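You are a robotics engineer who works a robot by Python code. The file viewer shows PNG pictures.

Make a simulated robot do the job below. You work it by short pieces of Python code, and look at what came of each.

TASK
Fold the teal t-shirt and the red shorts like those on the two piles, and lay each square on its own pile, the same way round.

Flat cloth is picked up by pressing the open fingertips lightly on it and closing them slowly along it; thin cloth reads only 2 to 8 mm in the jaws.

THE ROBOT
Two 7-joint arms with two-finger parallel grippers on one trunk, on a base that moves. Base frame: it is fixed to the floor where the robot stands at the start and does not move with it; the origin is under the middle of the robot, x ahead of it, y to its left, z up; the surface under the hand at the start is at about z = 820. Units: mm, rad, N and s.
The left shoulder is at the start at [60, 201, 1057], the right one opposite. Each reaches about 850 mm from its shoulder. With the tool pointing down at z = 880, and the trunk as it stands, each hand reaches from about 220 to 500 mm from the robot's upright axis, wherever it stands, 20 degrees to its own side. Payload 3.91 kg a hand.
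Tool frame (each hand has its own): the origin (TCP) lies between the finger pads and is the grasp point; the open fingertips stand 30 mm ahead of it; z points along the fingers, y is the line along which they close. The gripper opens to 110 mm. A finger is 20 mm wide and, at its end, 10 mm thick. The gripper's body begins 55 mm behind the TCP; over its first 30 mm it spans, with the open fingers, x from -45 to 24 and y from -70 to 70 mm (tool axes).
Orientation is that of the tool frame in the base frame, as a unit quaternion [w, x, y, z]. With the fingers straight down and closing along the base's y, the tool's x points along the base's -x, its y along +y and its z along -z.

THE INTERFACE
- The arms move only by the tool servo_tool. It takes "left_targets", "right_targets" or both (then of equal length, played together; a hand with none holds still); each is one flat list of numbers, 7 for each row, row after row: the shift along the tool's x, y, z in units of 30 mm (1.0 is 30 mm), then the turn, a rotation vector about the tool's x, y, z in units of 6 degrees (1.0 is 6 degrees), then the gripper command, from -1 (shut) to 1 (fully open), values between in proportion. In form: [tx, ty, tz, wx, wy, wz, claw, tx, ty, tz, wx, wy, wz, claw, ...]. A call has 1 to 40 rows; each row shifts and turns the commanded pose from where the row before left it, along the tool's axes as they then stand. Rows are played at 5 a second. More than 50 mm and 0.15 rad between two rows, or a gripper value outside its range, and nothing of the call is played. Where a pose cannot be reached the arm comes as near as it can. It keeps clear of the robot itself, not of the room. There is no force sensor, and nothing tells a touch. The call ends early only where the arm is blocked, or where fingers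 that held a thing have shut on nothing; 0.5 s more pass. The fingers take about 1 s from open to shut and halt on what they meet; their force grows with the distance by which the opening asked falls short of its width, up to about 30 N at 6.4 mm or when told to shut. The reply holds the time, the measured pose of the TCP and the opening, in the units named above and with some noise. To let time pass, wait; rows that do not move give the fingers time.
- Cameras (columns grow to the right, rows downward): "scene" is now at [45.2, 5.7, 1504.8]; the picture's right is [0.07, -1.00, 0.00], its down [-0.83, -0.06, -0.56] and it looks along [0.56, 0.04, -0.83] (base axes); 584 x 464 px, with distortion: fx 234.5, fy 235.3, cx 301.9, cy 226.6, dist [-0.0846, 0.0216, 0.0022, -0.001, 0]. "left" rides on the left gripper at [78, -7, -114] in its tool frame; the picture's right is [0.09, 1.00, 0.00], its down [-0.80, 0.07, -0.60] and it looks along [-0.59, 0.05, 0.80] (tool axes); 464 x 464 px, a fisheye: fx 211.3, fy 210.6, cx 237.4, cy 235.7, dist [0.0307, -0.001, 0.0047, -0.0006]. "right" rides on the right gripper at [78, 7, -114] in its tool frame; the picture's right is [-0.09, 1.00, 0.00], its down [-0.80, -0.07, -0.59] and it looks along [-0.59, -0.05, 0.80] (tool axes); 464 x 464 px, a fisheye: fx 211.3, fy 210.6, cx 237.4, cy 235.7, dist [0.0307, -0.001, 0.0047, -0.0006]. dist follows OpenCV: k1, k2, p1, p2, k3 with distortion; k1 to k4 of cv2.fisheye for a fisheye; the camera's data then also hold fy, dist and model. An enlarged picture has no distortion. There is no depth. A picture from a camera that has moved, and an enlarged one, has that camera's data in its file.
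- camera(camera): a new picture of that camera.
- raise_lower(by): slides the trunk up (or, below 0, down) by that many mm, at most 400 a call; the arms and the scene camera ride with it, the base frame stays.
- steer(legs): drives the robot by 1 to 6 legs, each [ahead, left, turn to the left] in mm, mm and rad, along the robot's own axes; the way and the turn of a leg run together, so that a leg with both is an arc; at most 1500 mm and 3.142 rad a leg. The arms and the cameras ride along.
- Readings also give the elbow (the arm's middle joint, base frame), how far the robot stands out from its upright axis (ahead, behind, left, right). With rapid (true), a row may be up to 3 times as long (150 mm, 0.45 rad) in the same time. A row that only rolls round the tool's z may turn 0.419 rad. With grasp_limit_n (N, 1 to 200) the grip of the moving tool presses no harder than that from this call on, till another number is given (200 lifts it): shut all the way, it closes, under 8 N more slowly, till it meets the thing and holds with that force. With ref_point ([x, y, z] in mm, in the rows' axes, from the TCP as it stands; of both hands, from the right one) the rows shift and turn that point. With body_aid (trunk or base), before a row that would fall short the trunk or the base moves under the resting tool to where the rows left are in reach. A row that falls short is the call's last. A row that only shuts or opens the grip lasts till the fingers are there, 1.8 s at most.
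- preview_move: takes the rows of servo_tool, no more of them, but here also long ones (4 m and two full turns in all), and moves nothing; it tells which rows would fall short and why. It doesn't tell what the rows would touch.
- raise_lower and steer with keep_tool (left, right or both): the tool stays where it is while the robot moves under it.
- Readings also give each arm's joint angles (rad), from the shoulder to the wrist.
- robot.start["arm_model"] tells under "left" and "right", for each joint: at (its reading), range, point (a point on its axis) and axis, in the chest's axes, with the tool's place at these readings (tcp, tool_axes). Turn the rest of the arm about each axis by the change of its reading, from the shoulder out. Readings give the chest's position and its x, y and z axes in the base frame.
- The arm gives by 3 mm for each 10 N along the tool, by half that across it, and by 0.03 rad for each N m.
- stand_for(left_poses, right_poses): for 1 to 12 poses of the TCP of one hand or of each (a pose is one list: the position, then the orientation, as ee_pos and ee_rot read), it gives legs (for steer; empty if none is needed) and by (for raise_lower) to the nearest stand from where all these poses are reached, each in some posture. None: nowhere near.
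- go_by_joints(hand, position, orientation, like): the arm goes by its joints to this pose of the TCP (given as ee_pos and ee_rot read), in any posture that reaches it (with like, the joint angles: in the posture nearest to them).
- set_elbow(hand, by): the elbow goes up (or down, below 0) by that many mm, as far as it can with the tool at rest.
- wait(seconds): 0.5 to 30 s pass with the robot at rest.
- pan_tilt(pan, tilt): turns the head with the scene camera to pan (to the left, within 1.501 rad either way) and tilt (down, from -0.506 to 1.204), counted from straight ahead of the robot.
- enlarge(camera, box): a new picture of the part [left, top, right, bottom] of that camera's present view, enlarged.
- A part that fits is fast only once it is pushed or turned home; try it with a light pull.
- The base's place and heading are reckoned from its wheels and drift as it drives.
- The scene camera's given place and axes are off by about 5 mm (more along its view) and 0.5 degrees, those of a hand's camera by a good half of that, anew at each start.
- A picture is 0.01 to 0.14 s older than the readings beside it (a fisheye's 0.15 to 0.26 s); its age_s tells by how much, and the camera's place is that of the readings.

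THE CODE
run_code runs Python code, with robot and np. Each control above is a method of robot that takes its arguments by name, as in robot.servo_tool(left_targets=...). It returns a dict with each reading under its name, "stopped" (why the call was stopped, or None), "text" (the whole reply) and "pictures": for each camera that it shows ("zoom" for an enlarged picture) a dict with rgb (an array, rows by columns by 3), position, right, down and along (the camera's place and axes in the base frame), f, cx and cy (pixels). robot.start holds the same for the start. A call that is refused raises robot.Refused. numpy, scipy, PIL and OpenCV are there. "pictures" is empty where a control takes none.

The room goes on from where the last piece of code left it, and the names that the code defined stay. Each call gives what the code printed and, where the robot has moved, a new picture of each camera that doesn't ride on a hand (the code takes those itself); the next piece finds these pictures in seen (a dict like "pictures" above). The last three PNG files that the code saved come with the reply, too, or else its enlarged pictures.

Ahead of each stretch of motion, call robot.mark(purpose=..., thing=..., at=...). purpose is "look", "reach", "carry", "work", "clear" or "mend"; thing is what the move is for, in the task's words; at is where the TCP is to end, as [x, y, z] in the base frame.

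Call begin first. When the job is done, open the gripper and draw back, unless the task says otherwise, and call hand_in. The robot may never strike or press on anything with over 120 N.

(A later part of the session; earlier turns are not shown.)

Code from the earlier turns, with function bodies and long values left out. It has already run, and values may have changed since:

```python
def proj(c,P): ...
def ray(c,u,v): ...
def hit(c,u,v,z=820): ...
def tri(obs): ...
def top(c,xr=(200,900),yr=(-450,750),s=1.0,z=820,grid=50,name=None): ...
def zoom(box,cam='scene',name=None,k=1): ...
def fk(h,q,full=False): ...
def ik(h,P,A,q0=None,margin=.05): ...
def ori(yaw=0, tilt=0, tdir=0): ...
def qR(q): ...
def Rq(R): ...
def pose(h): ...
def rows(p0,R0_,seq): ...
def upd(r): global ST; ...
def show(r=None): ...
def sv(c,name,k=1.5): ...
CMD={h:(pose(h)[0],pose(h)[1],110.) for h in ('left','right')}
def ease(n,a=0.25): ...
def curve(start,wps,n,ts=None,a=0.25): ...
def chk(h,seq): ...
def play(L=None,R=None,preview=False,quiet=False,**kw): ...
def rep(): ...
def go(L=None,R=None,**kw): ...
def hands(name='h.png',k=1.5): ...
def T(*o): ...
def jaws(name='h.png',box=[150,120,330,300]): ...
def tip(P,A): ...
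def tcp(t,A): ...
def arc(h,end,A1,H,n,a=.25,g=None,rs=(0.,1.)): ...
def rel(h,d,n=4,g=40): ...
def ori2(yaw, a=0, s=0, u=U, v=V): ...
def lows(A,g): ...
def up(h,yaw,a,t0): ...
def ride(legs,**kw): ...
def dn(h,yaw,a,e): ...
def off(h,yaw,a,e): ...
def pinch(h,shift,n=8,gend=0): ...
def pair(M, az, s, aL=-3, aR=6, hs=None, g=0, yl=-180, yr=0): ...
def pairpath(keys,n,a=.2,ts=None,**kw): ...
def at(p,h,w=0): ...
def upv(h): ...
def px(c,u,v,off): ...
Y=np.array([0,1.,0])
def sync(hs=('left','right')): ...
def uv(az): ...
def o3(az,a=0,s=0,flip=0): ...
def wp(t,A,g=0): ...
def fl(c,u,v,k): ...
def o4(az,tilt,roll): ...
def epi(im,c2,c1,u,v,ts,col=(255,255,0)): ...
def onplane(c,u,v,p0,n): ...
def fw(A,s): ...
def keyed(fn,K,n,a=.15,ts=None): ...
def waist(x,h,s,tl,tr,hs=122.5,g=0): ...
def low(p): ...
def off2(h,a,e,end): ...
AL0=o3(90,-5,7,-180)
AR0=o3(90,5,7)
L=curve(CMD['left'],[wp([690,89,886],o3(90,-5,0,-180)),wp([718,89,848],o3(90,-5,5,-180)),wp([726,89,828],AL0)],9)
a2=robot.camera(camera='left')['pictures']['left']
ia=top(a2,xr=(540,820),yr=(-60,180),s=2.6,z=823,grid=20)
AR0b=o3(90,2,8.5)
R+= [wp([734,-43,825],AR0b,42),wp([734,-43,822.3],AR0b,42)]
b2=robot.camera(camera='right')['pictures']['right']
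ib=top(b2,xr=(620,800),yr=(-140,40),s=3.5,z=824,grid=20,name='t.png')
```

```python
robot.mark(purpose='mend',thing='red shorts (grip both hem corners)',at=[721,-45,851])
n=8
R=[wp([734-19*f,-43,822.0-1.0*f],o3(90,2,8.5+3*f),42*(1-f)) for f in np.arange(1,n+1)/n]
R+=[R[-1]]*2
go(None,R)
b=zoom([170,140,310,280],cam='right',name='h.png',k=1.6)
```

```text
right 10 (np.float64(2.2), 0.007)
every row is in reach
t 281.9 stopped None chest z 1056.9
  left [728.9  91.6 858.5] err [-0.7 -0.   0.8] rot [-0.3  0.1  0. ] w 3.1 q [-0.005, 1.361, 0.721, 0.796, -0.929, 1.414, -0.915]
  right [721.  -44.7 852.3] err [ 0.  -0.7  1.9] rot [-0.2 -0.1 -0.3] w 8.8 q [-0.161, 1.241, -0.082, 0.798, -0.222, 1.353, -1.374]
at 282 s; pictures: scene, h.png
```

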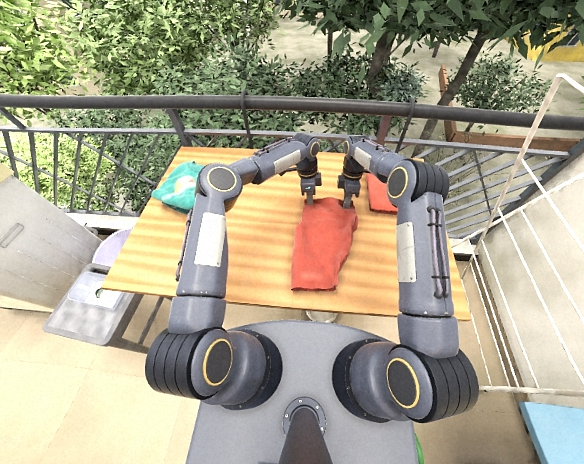

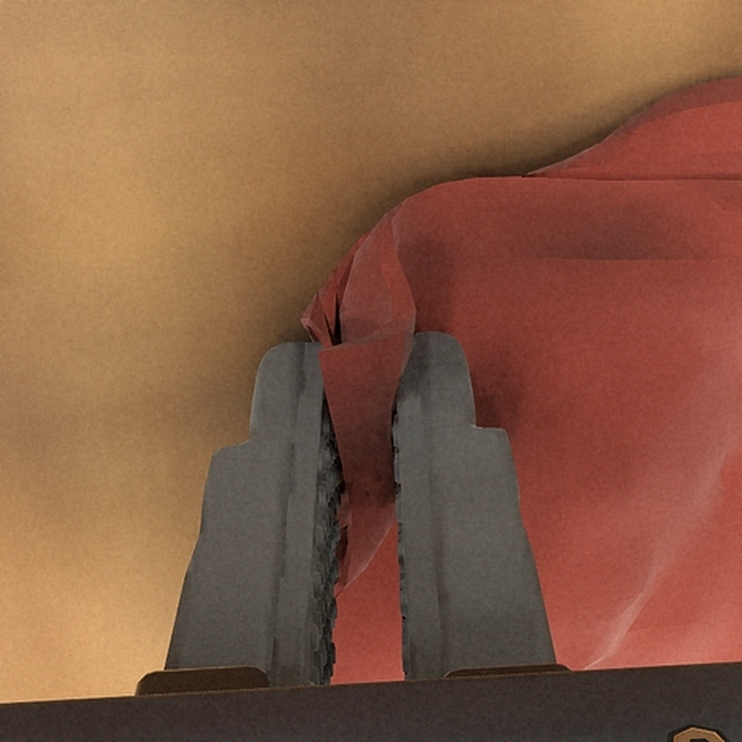

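```python
robot.mark(purpose='work',thing='red shorts (fold legs over)',at=[480,92,868])
AL1=o3(90,-5,-22,-180);AR1=o3(90,4,-22)
FL=arc('left',[490,90,840],AL1,90,20);FR0=arc('right',[496,-43,840],AR1,90,20)
es=ease(20,.25)
FR=[(p[0]+Y*(-18*min(1,s/0.35)),p[1],p[2]) for p,s in zip(FR0,es)]
print(play(FL,FR,preview=True))
play(FL[:8],FR[:8])
a=zoom([170,110,330,270],cam='left');b=zoom([150,120,330,300],cam='right');sv(np.hstack([a['rgb'],b['rgb']]),'h.png',1.5)
z=zoom([280,180,380,300],name='z.png',k=1.5)
```

```text
left 20 (np.float64(21.5), 0.031)
right 20 (np.float64(20.9), 0.036)
every row is in reach
True
t 284.0 stopped None chest z 1057.6
  left [644.6  92.2 944.6] err [-1.6  0.3 -0.6] rot [-0.2  0.1  0.2] w 3.1 q [0.07, 0.983, 0.778, 1.424, -0.986, 1.206, -0.567]
  right [641.2 -62.4 940.6] err [-1.1  0.  -0.1] rot [-0.2 -0.1 -0.1] w 8.5 q [-0.243, 0.74, -0.098, 1.473, -0.286, 0.979, -1.29]
at 285 s; pictures: scene, h.png, z.png
```

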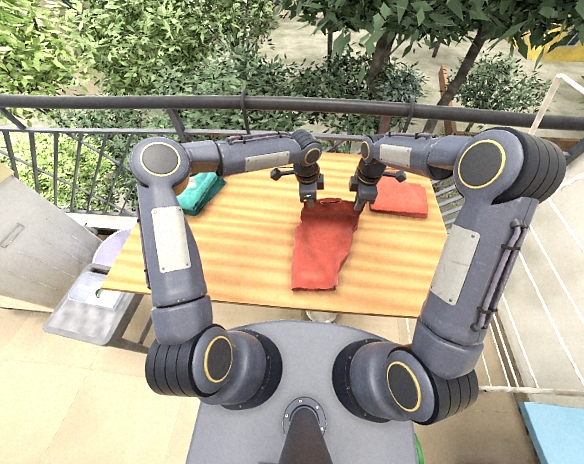

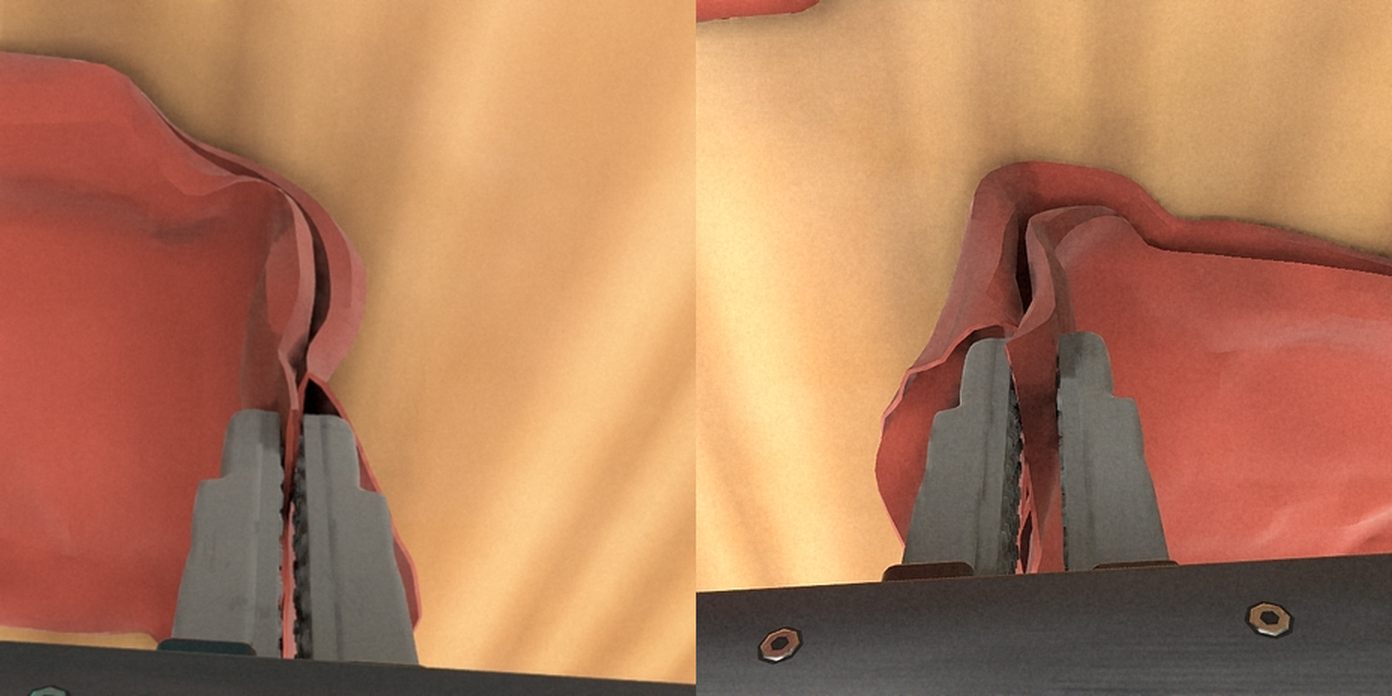

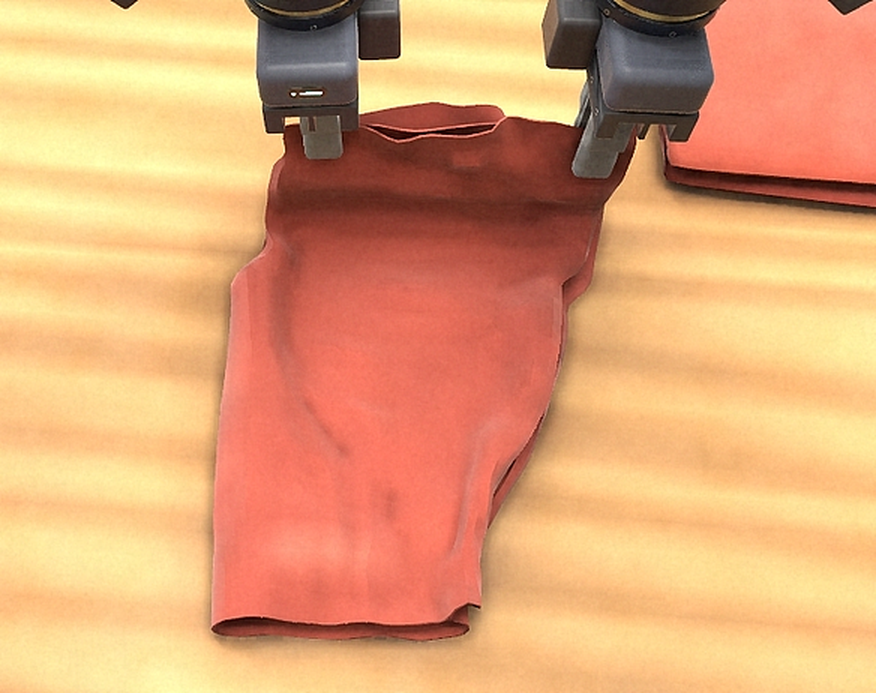

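```python
play(FL[8:18],FR[8:18])
a2,b2=hands()
ia=top(a2,xr=(370,680),yr=(-20,200),s=2.4,z=830,grid=20);ib=top(b2,xr=(370,680),yr=(-140,80),s=2.4,z=830,grid=20)
sv(np.hstack([ia,ib]),'t.png',1)
z=zoom([270,190,390,310],name='z.png',k=1.5)
```

```text
t 287.1 stopped None chest z 1057.3
  left [481.5  92.3 879.6] err [-1.2 -0.3 -0.2] rot [-0.1  0.1  0.2] w 3.2 q [-0.103, 0.82, 0.609, 2.21, -1.618, 0.836, 0.428]
  right [487.3 -62.7 879.3] err [-1.3  0.3 -0.5] rot [-0.   0.1  0. ] w 8.3 q [-0.7, 0.585, -0.606, 2.342, -0.726, -0.003, -0.742]
at 287 s; pictures: scene, h.png, t.png, z.png
```

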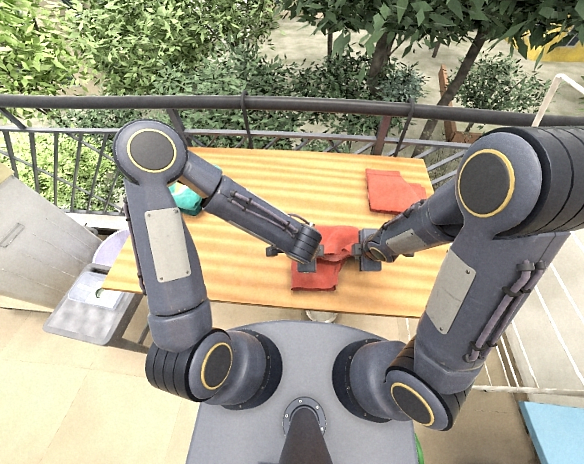

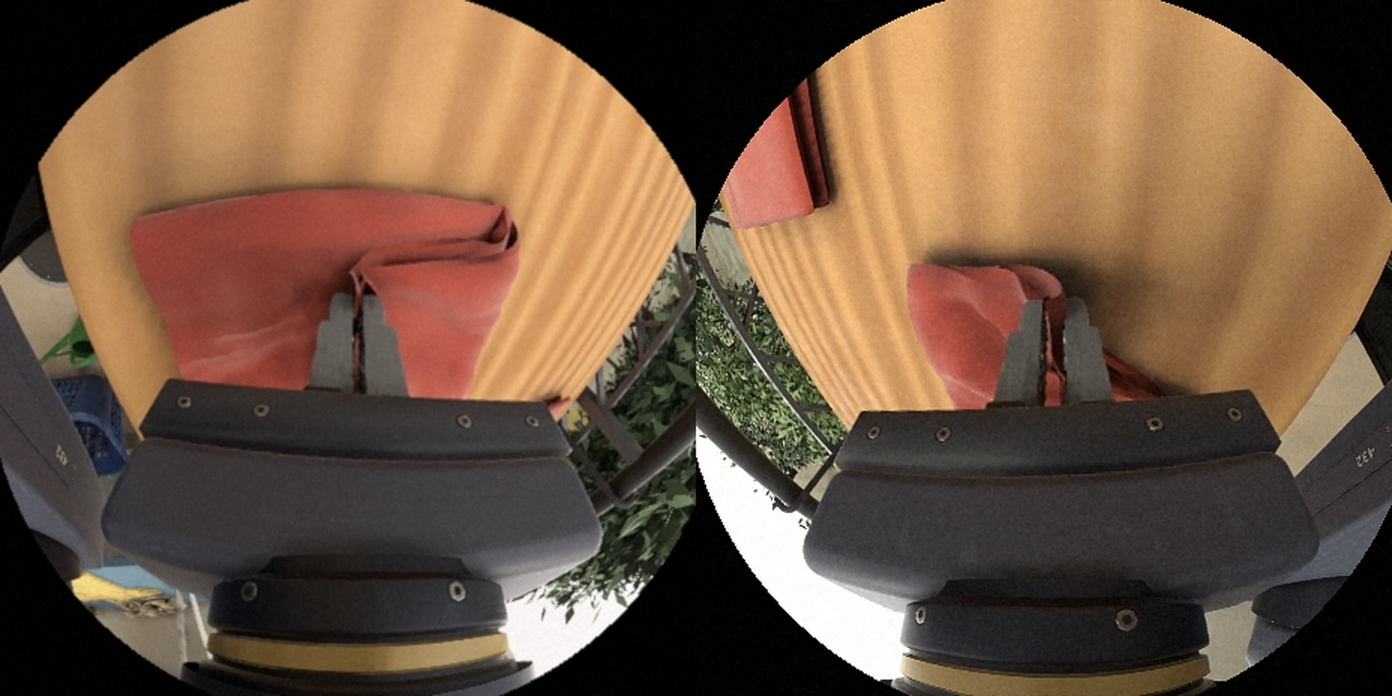

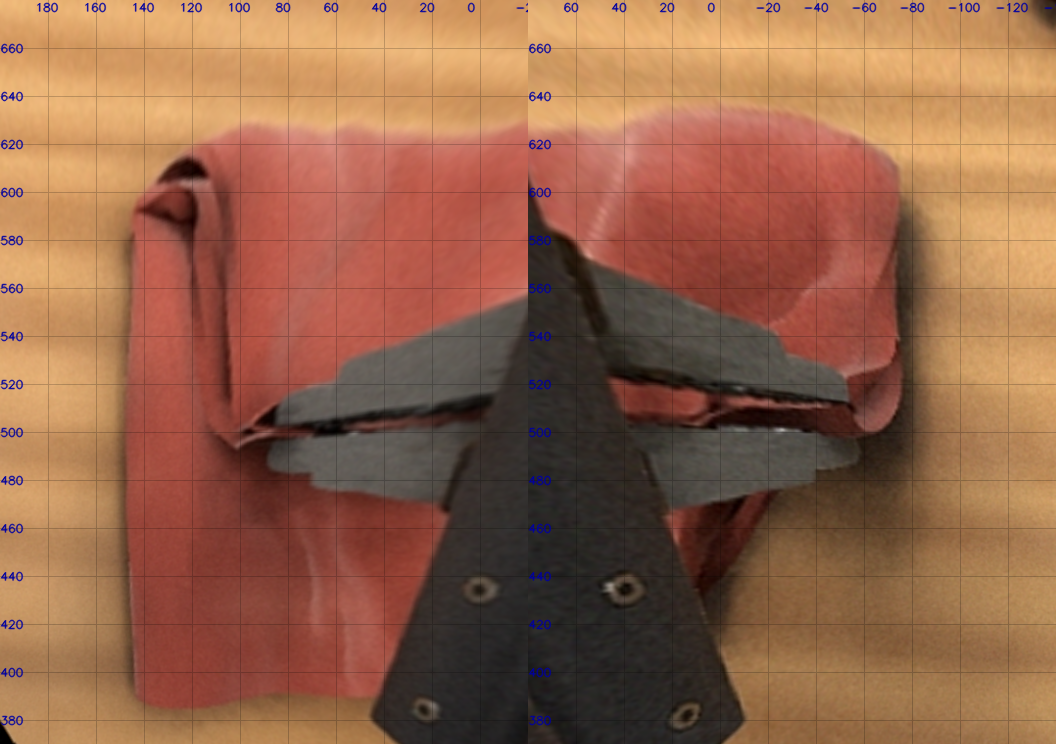

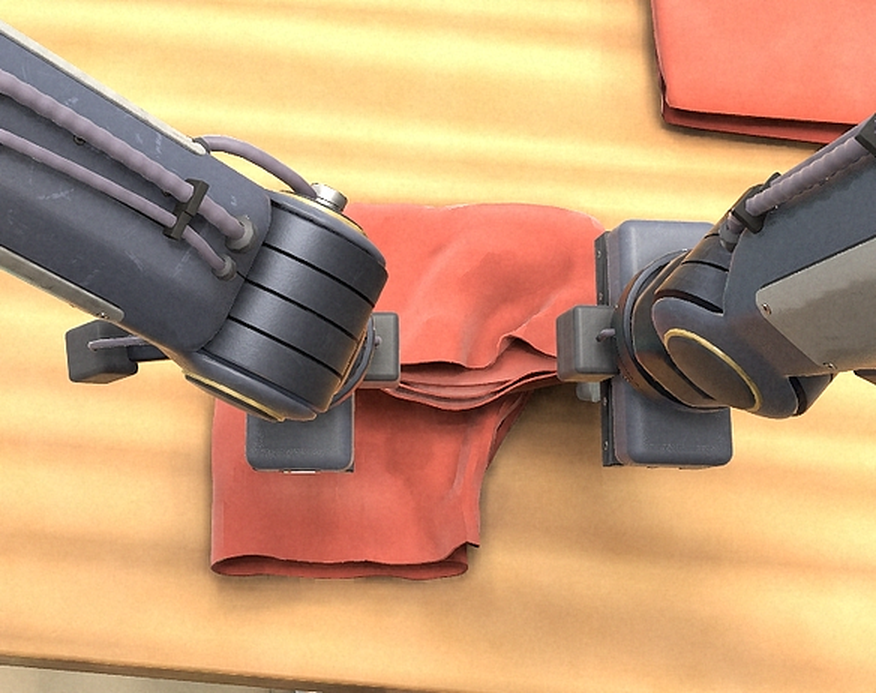

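```python
for zz in (826,835,845):
    print(zz,'fold',hit(z,420/1.5,205/1.5,zz).round(0),hit(z,520/1.5,203/1.5,zz).round(0),'waist',hit(z,213/1.5,568/1.5,zz).round(0),hit(z,467/1.5,570/1.5,zz).round(0),hit(z,340/1.5,560/1.5,zz).round(0))
zl=zoom([270,100,370,260],cam='left',name='h.png',k=1.5)
zp=zoom([350,155,440,225],name='z.png',k=1.5)
top(zp,xr=(650,950),yr=(-400,-100),s=2.5,z=838,grid=20,name='t.png')
```

```text
826 fold [624.  22. 826.] [627. -39. 826.] waist [392. 138. 826.] [394.   6. 826.] [398.  72. 826.]
835 fold [617.  23. 835.] [620. -38. 835.] waist [389. 138. 835.] [391.   7. 835.] [394.  73. 835.]
845 fold [611.  25. 845.] [614. -36. 845.] waist [385. 137. 845.] [387.   9. 845.] [391.  73. 845.]
at 287 s; pictures: h.png, z.png, t.png
```

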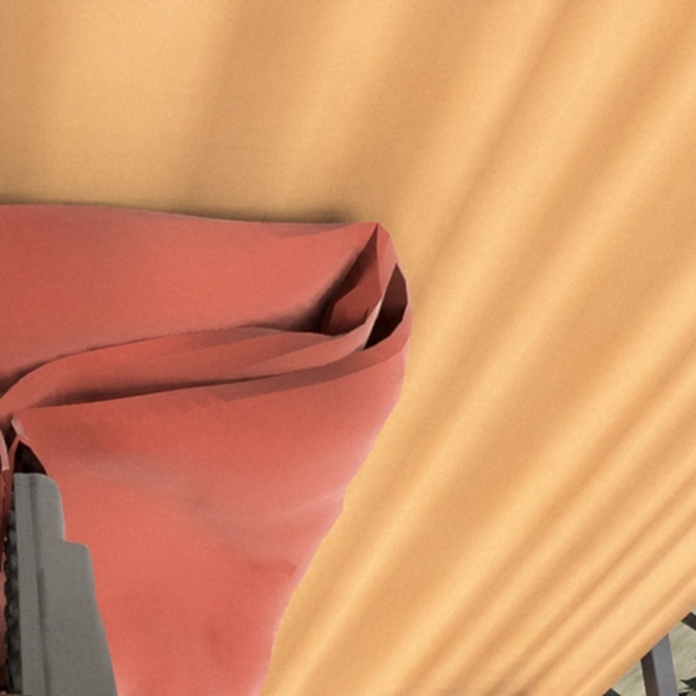

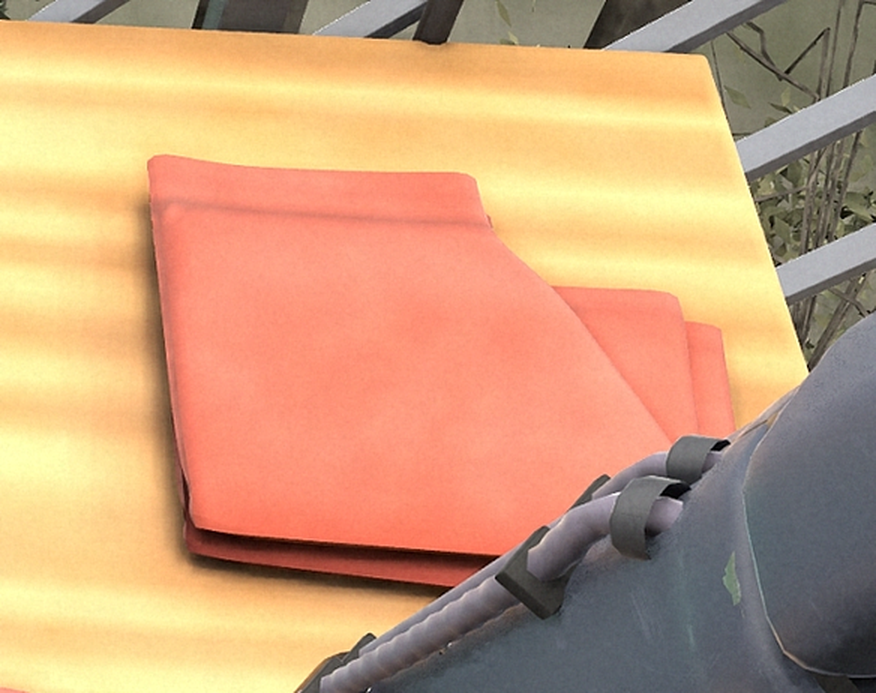

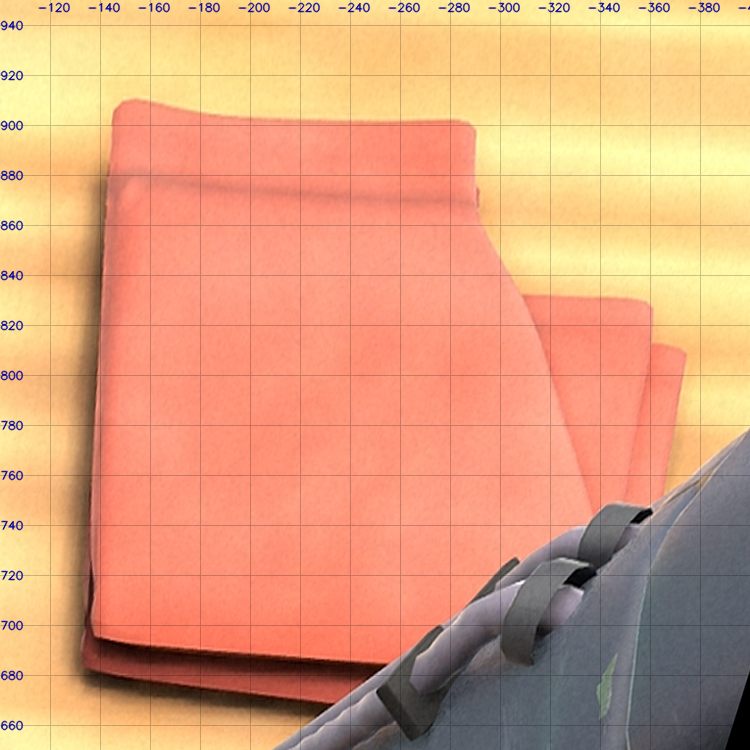

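```python
robot.mark(purpose='work',thing='red shorts (fold legs over)',at=[470,92,865])
L=curve(CMD['left'],[wp([481,90,837],AL1)],4);R=curve(CMD['right'],[wp([485,-62,834],AR1)],4)
go(L,R)
robot.mark(purpose='clear',thing='red shorts (hem)',at=[438,92,900])
def relwipe(h,aa,flip,zw,g0):
    P,A,_=CMD[h];t0=tip(P,A);up=upv(h);g=19
    s=[wp(t0+up*(g-g0)/2*f,A,g0+(g-g0)*f) for f in (.5,1,1)]
    t1=tip(s[-1][0],A)
    s+=curve(s[-1],[wp([t1[0]-22,t1[1],zw+1.5],o3(90,aa,-11,flip),g),wp([t1[0]-46,t1[1],zw],o3(90,aa,-3,flip),g),wp([t1[0]-52,t1[1],zw+38],o3(90,aa,0,flip),g)],11)
    return s
L=relwipe('left',-5,-180,834.5,3);R=relwipe('right',4,0,829,8)
print([low(p) for p in L][::3])
go(L,R)
a2,b2=hands()
z=zoom([270,190,390,310],name='z.png',k=1.5)
```

```text
left 4 (np.float64(6.0), 0.007)
right 4 (np.float64(7.1), 0.008)
every row is in reach
t 288.3 stopped None chest z 1057.3
  left [469.3  92.4 864.7] err [-0.5 -0.2 -0. ] rot [-0.2 -0.   0.3] w 3.2 q [-0.134, 0.866, 0.581, 2.255, -1.738, 0.855, 0.572]
  right [473.3 -64.6 861.6] err [-0.5 -0.5 -0.1] rot [-0.1 -0.   0.1] w 8.3 q [-0.799, 0.705, -0.744, 2.407, -0.675, -0.199, -0.75]
[888.8, 892.5, 907.7, 920.1, 950.3]
left 14 (np.float64(11.0), 0.095)
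right 14 (np.float64(11.0), 0.094)
every row is in reach
t 291.6 stopped None chest z 1056.1
  left [435.8  92.1 902.5] err [-0.6 -0.5  0.1] rot [-0.1 -0.2  0.1] w 19.2 q [0.051, 0.808, 0.817, 2.126, -1.054, 0.929, -0.01]
  right [437.  -63.7 896.5] err [-1.1  0.4 -0.4] rot [-0.3 -0.3  0.1] w 19.4 q [-0.239, 0.422, -0.04, 2.264, -0.504, 0.569, -0.977]
at 292 s; pictures: scene, h.png, z.png
```

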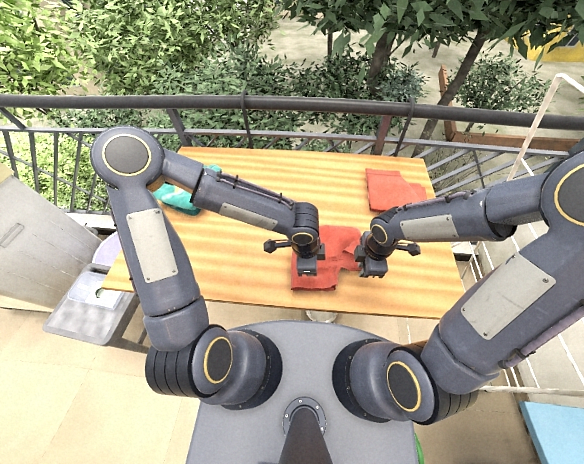

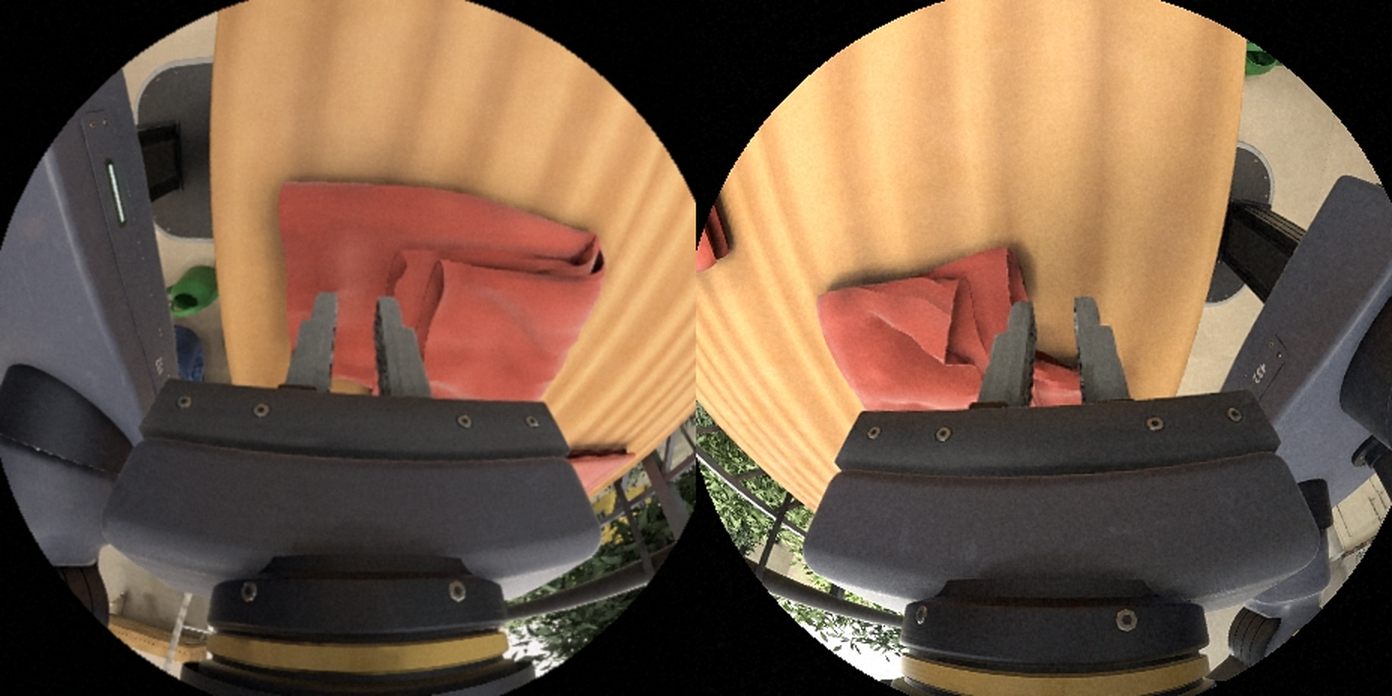

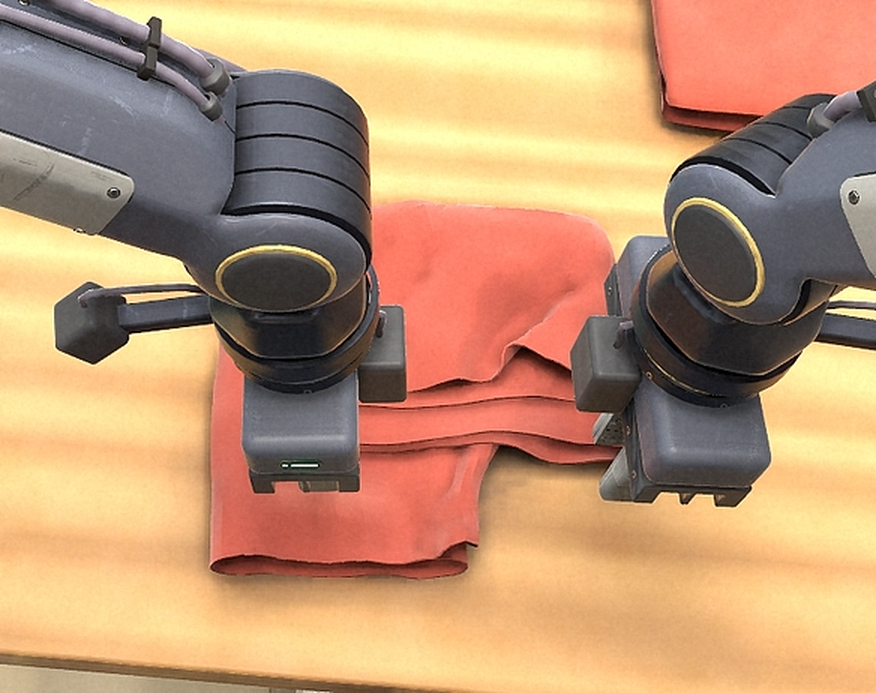

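```python
a=zoom([170,100,420,290],cam='left');b=zoom([60,120,270,290],cam='right')
print(a['rgb'].shape,b['rgb'].shape)
sv(a['rgb'],'a.png',1.8);sv(b['rgb'],'b.png',1.8)
ia=top(a,xr=(370,660),yr=(-20,170),s=2.6,z=834,grid=20);ib=top(b,xr=(370,660),yr=(-110,80),s=2.6,z=834,grid=20);iz=top(z,xr=(370,660),yr=(-110,80),s=2.6,z=834,grid=20)
sv(np.hstack([ia,ib,iz]),'t.png',1)
```

```text
(464, 464, 3) (464, 464, 3)
at 292 s; pictures: a.png, b.png, t.png
```

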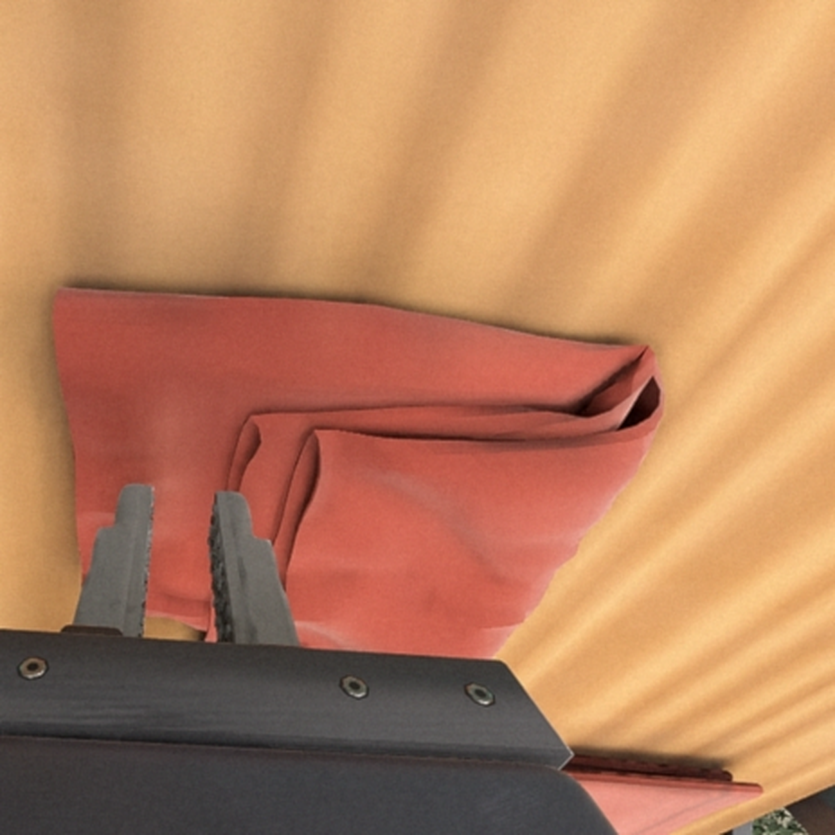

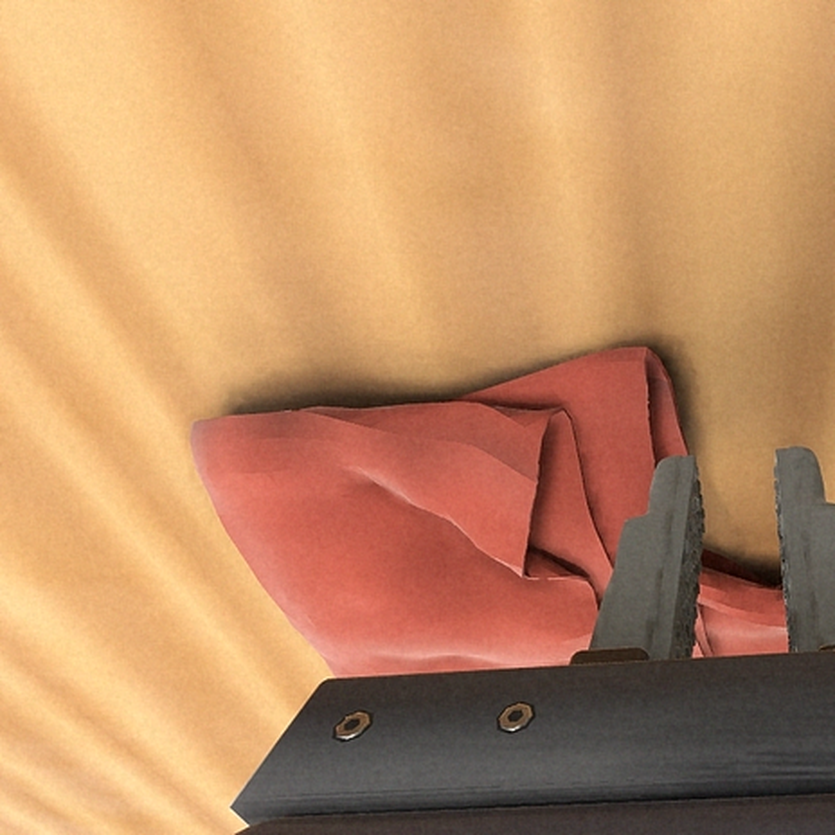

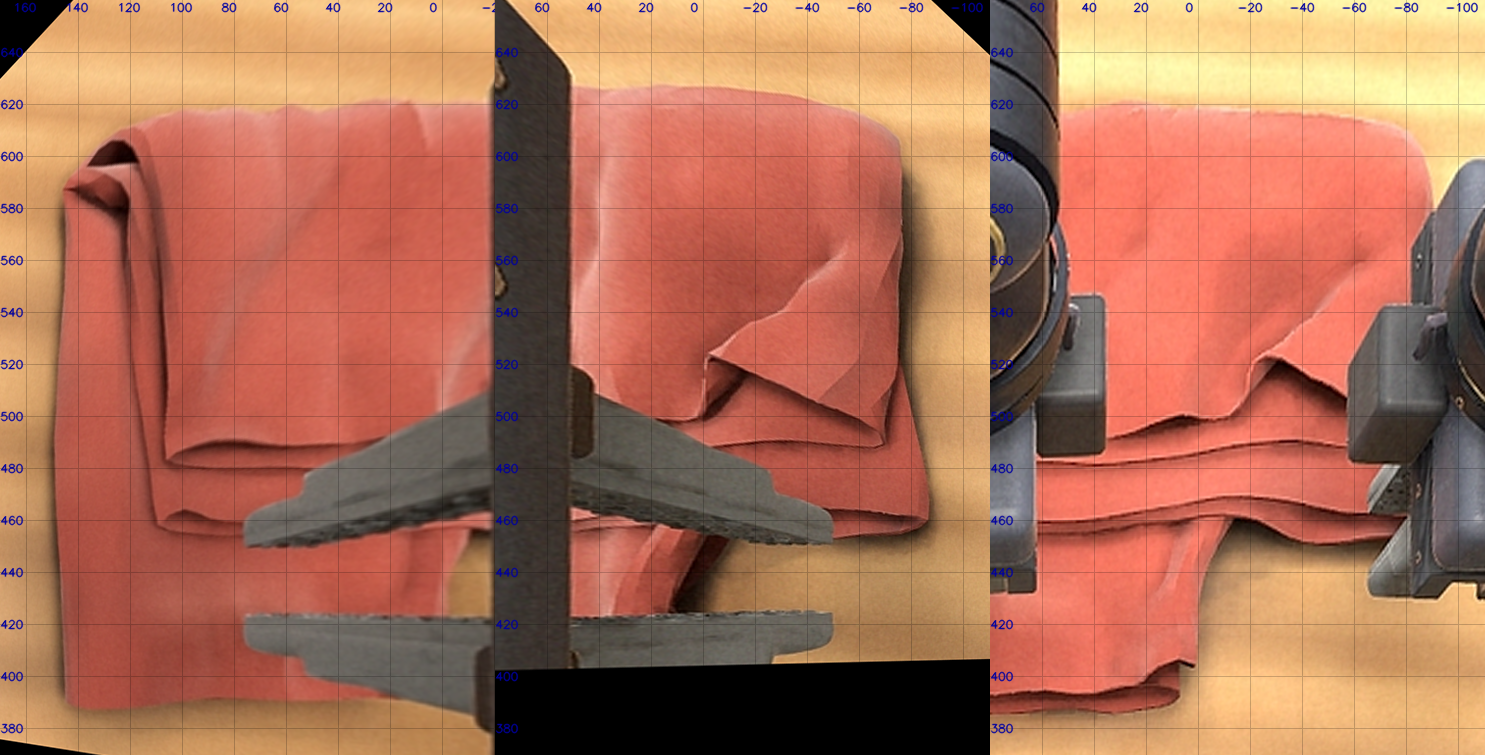

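```python
show()
robot.mark(purpose='reach',thing='red shorts (fold corners)',at=[604,103,857])
def app(h,y,aa,flip):
    s=curve(CMD[h],[wp([520,(y+tip(*CMD[h][:2])[1])/2,882],o3(90,aa,3,flip),38),wp([608,y,868],o3(90,aa,6,flip),56),wp([626,y,846],o3(90,aa,7,flip),58)],13,a=.2)
    s+=[wp([625,y,836],o3(90,aa,7.5,flip),58),wp([622,y,831],o3(90,aa,8,flip),58)]
    for f in (.2,.45,.7,.9,1):
        s.append(wp([622-24*f,y,831-3.8*min(1,f*1.3)],o3(90,aa,8+4*f,flip),58-10*f))
    return s
L=app('left',100,-4,-180);R=app('right',-38,4,0)
go(L,R)
a,b=jaws(box=[140,110,340,310])
z=zoom([270,190,390,310],name='z.png',k=1.5)
```

```text
t 291.6 stopped None base [114.7, 97.4, -0.045] chest [113.4, 97.3, 1056.1]
left [435.8, 92.1, 902.5] [0.033, 0.706, 0.707, -0.03] w 19.2 q [0.051, 0.808, 0.817, 2.126, -1.054, 0.929, -0.01] el [429.0, 376.0, 1271.0]
right [437.0, -63.7, 896.5] [-0.025, 0.707, -0.706, -0.021] w 19.4 q [-0.239, 0.422, -0.04, 2.264, -0.504, 0.569, -0.977] el [293.0, -188.0, 1357.0]
left 20 (np.float64(19.7), 0.017)
right 20 (np.float64(19.8), 0.017)
every row is in reach
t 295.8 stopped None chest z 1056.5
  left [604.1 102.4 857.1] err [-0.1  0.3  0.6] rot [-0.2 -0.1  0.2] w 47.6 q [0.136, 1.159, 0.749, 1.41, -0.911, 1.26, -0.611]
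  right [603.8 -40.5 856.7] err [-0.4 -0.4  0.2] rot [-0.1 -0.1 -0.4] w 48.3 q [-0.113, 0.925, 0.052, 1.464, -0.339, 1.035, -1.203]
at 296 s; pictures: scene, h.png, z.png
```

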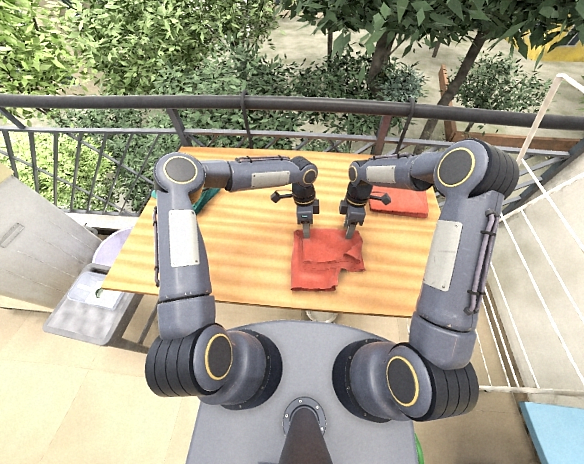

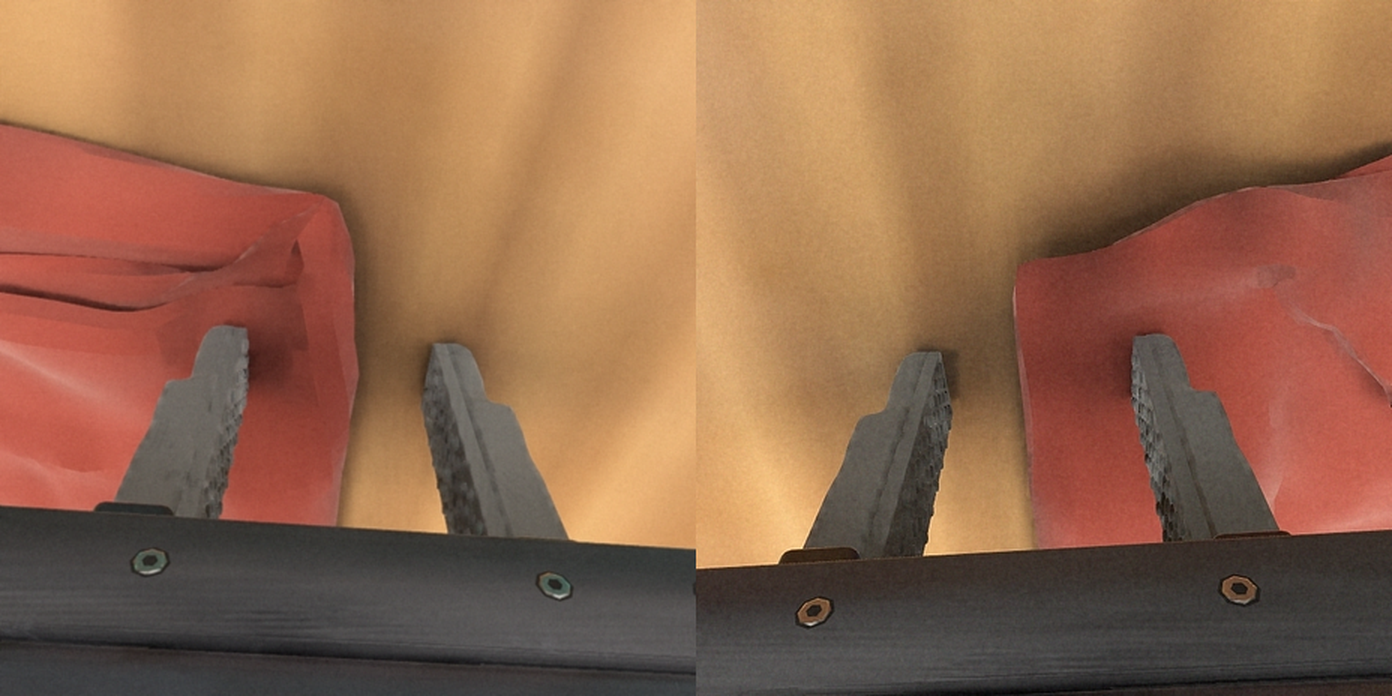

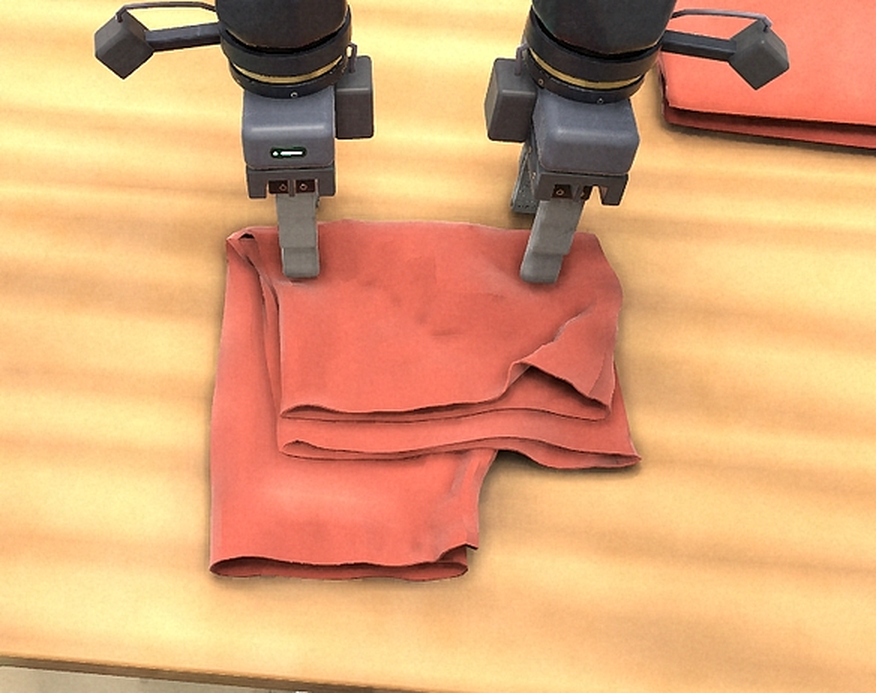

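```python
ia=top(a,xr=(520,660),yr=(40,170),s=4,z=828,grid=20);ib=top(b,xr=(520,660),yr=(-110,20),s=4,z=828,grid=20)
sv(np.hstack([ia,ib]),'t.png',1)
top(z,xr=(370,660),yr=(-110,170),s=2.6,z=831,grid=20,name='t2.png')
show()
```

```text
t 295.8 stopped None base [114.8, 97.4, -0.045] chest [114.4, 97.3, 1056.5]
left [604.1, 102.4, 857.1] [-0.047, 0.699, 0.706, -0.099] w 47.6 q [0.136, 1.159, 0.749, 1.41, -0.911, 1.26, -0.611] el [492.0, 367.0, 1169.0]
right [603.8, -40.5, 856.7] [-0.049, -0.698, 0.708, 0.097] w 48.3 q [-0.113, 0.925, 0.052, 1.464, -0.339, 1.035, -1.203] el [428.0, -160.0, 1258.0]
at 296 s; pictures: t.png, t2.png
```

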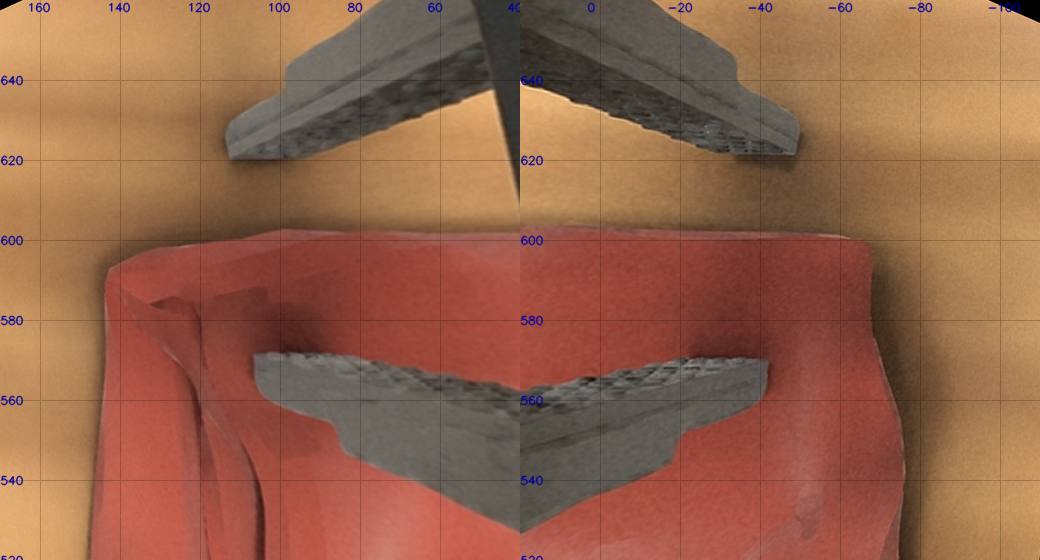

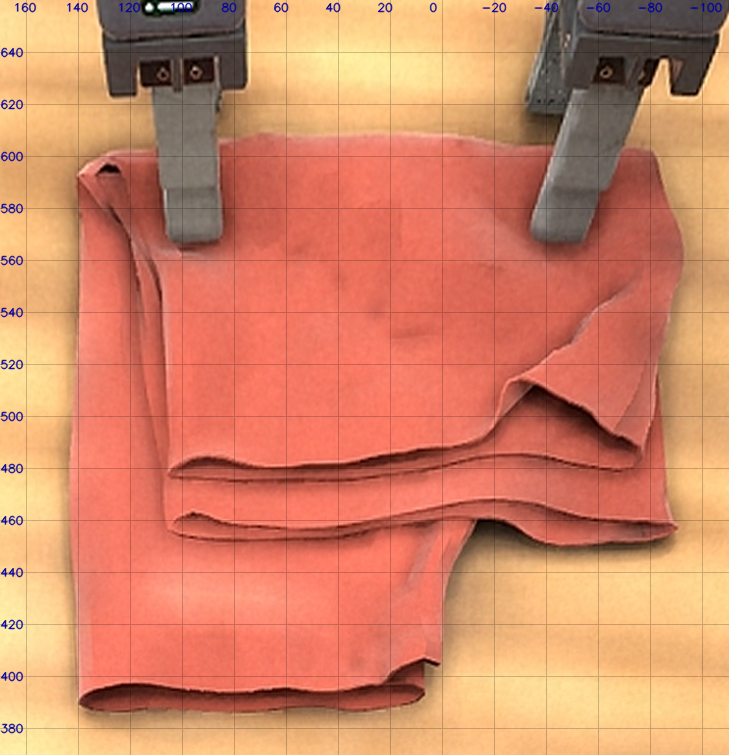

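```python
robot.mark(purpose='reach',thing='red shorts (fold corners)',at=[581,102,857])
def scoop(y,aa,flip):
    K=[(571,44,825.8,12.5),(568,40,825.2,13),(567,35,825,14),(567,30,825,15),(567,25,825.2,15.5),(567,20,825.8,15.5),(567,15,826.8,15)]
    s=[wp([xi+g/2,y,zz],o3(90,aa,ss,flip),g) for xi,g,zz,ss in K]
    s+=[wp([573.5,y,827.6],o3(90,aa,14.5,flip),8),wp([573.5,y,828],o3(90,aa,14,flip),0),wp([573.5,y,828],o3(90,aa,14,flip),0)]
    return s
go(scoop(100,-4,-180),scoop(-38,4,0))
a,b=jaws(box=[150,120,330,300])
z=zoom([270,190,390,310],name='z.png',k=1.5)
```

```text
left 10 (np.float64(5.0), 0.017)
right 10 (np.float64(5.0), 0.017)
every row is in reach
t 297.9 stopped None chest z 1056.5
  left [579.1 100.7 860.1] err [-1.6 -1.4  3.1] rot [-0.7  0.1 -0.1] w 7.7 q [0.148, 1.138, 0.757, 1.482, -0.88, 1.25, -0.583]
  right [579.9 -40.5 857.6] err [-0.8 -0.4  0.6] rot [ 0.1 -0.1 -0.3] w 7.7 q [-0.11, 0.895, 0.058, 1.534, -0.33, 1.031, -1.194]
at 298 s; pictures: scene, h.png, z.png
```

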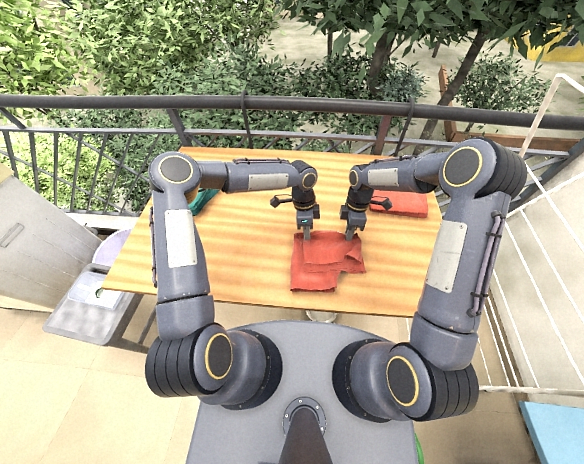

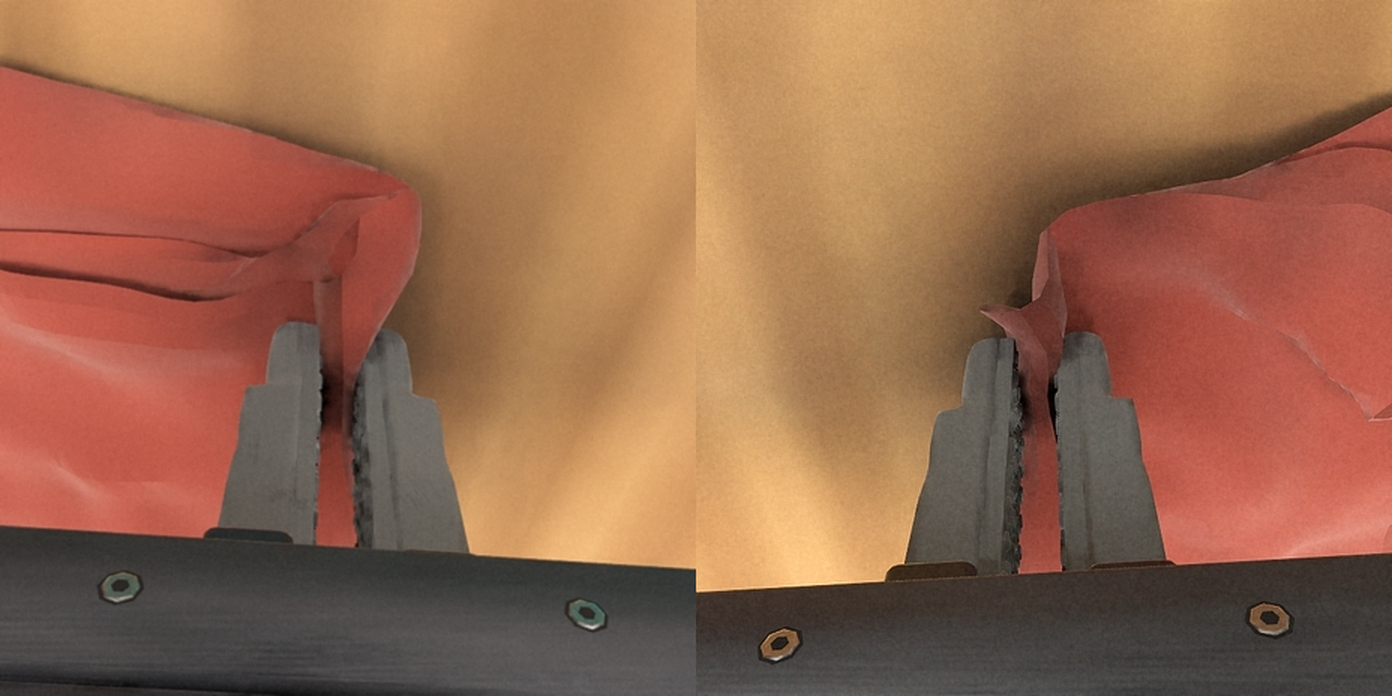

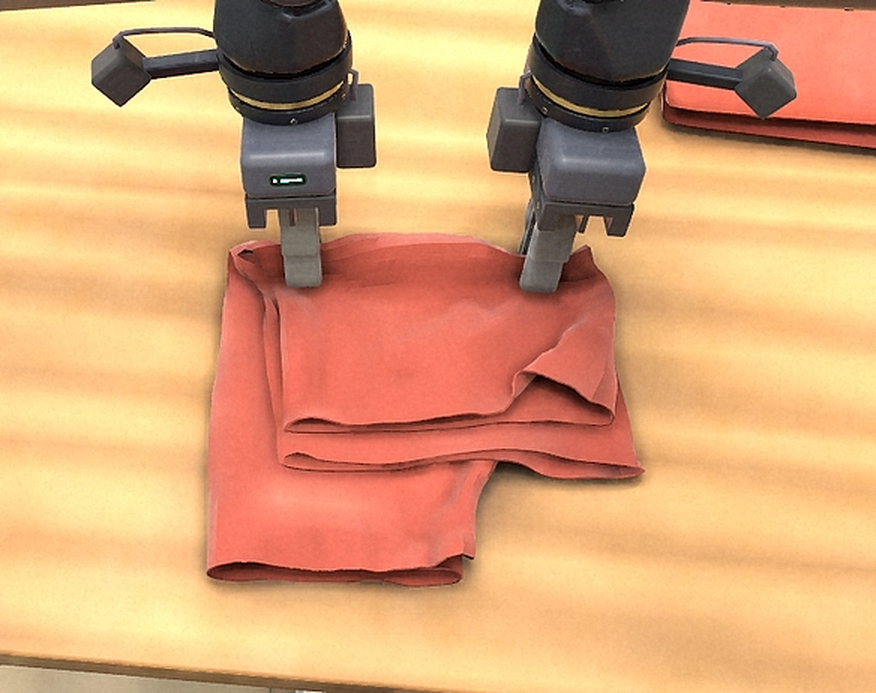

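```python
robot.mark(purpose='carry',thing='red shorts (to the red pile)',at=[575,102,915])
L=curve(CMD['left'],[wp([572,100,884],o3(90,-4,3,-180))],6);R=curve(CMD['right'],[wp([572,-38,884],o3(90,4,3))],6)
go(L,R)
a,b=jaws(box=[150,110,330,290])
z=zoom([270,190,390,310],name='z.png',k=1.5)
```

```text
left 6 (np.float64(11.5), 0.039)
right 6 (np.float64(11.5), 0.039)
every row is in reach
t 299.7 stopped None chest z 1056.8
  left [572.6 102.1 913.7] err [-1.   0.  -0.2] rot [-0.3 -0.2  0.2] w 7.1 q [0.133, 0.955, 0.799, 1.649, -0.951, 1.168, -0.452]
  right [573.7 -40.1 913.8] err [ 0.1 -0.  -0.1] rot [-0.3  0.1 -0.1] w 7.5 q [-0.176, 0.686, 0.051, 1.705, -0.384, 0.908, -1.127]
at 300 s; pictures: scene, h.png, z.png
```

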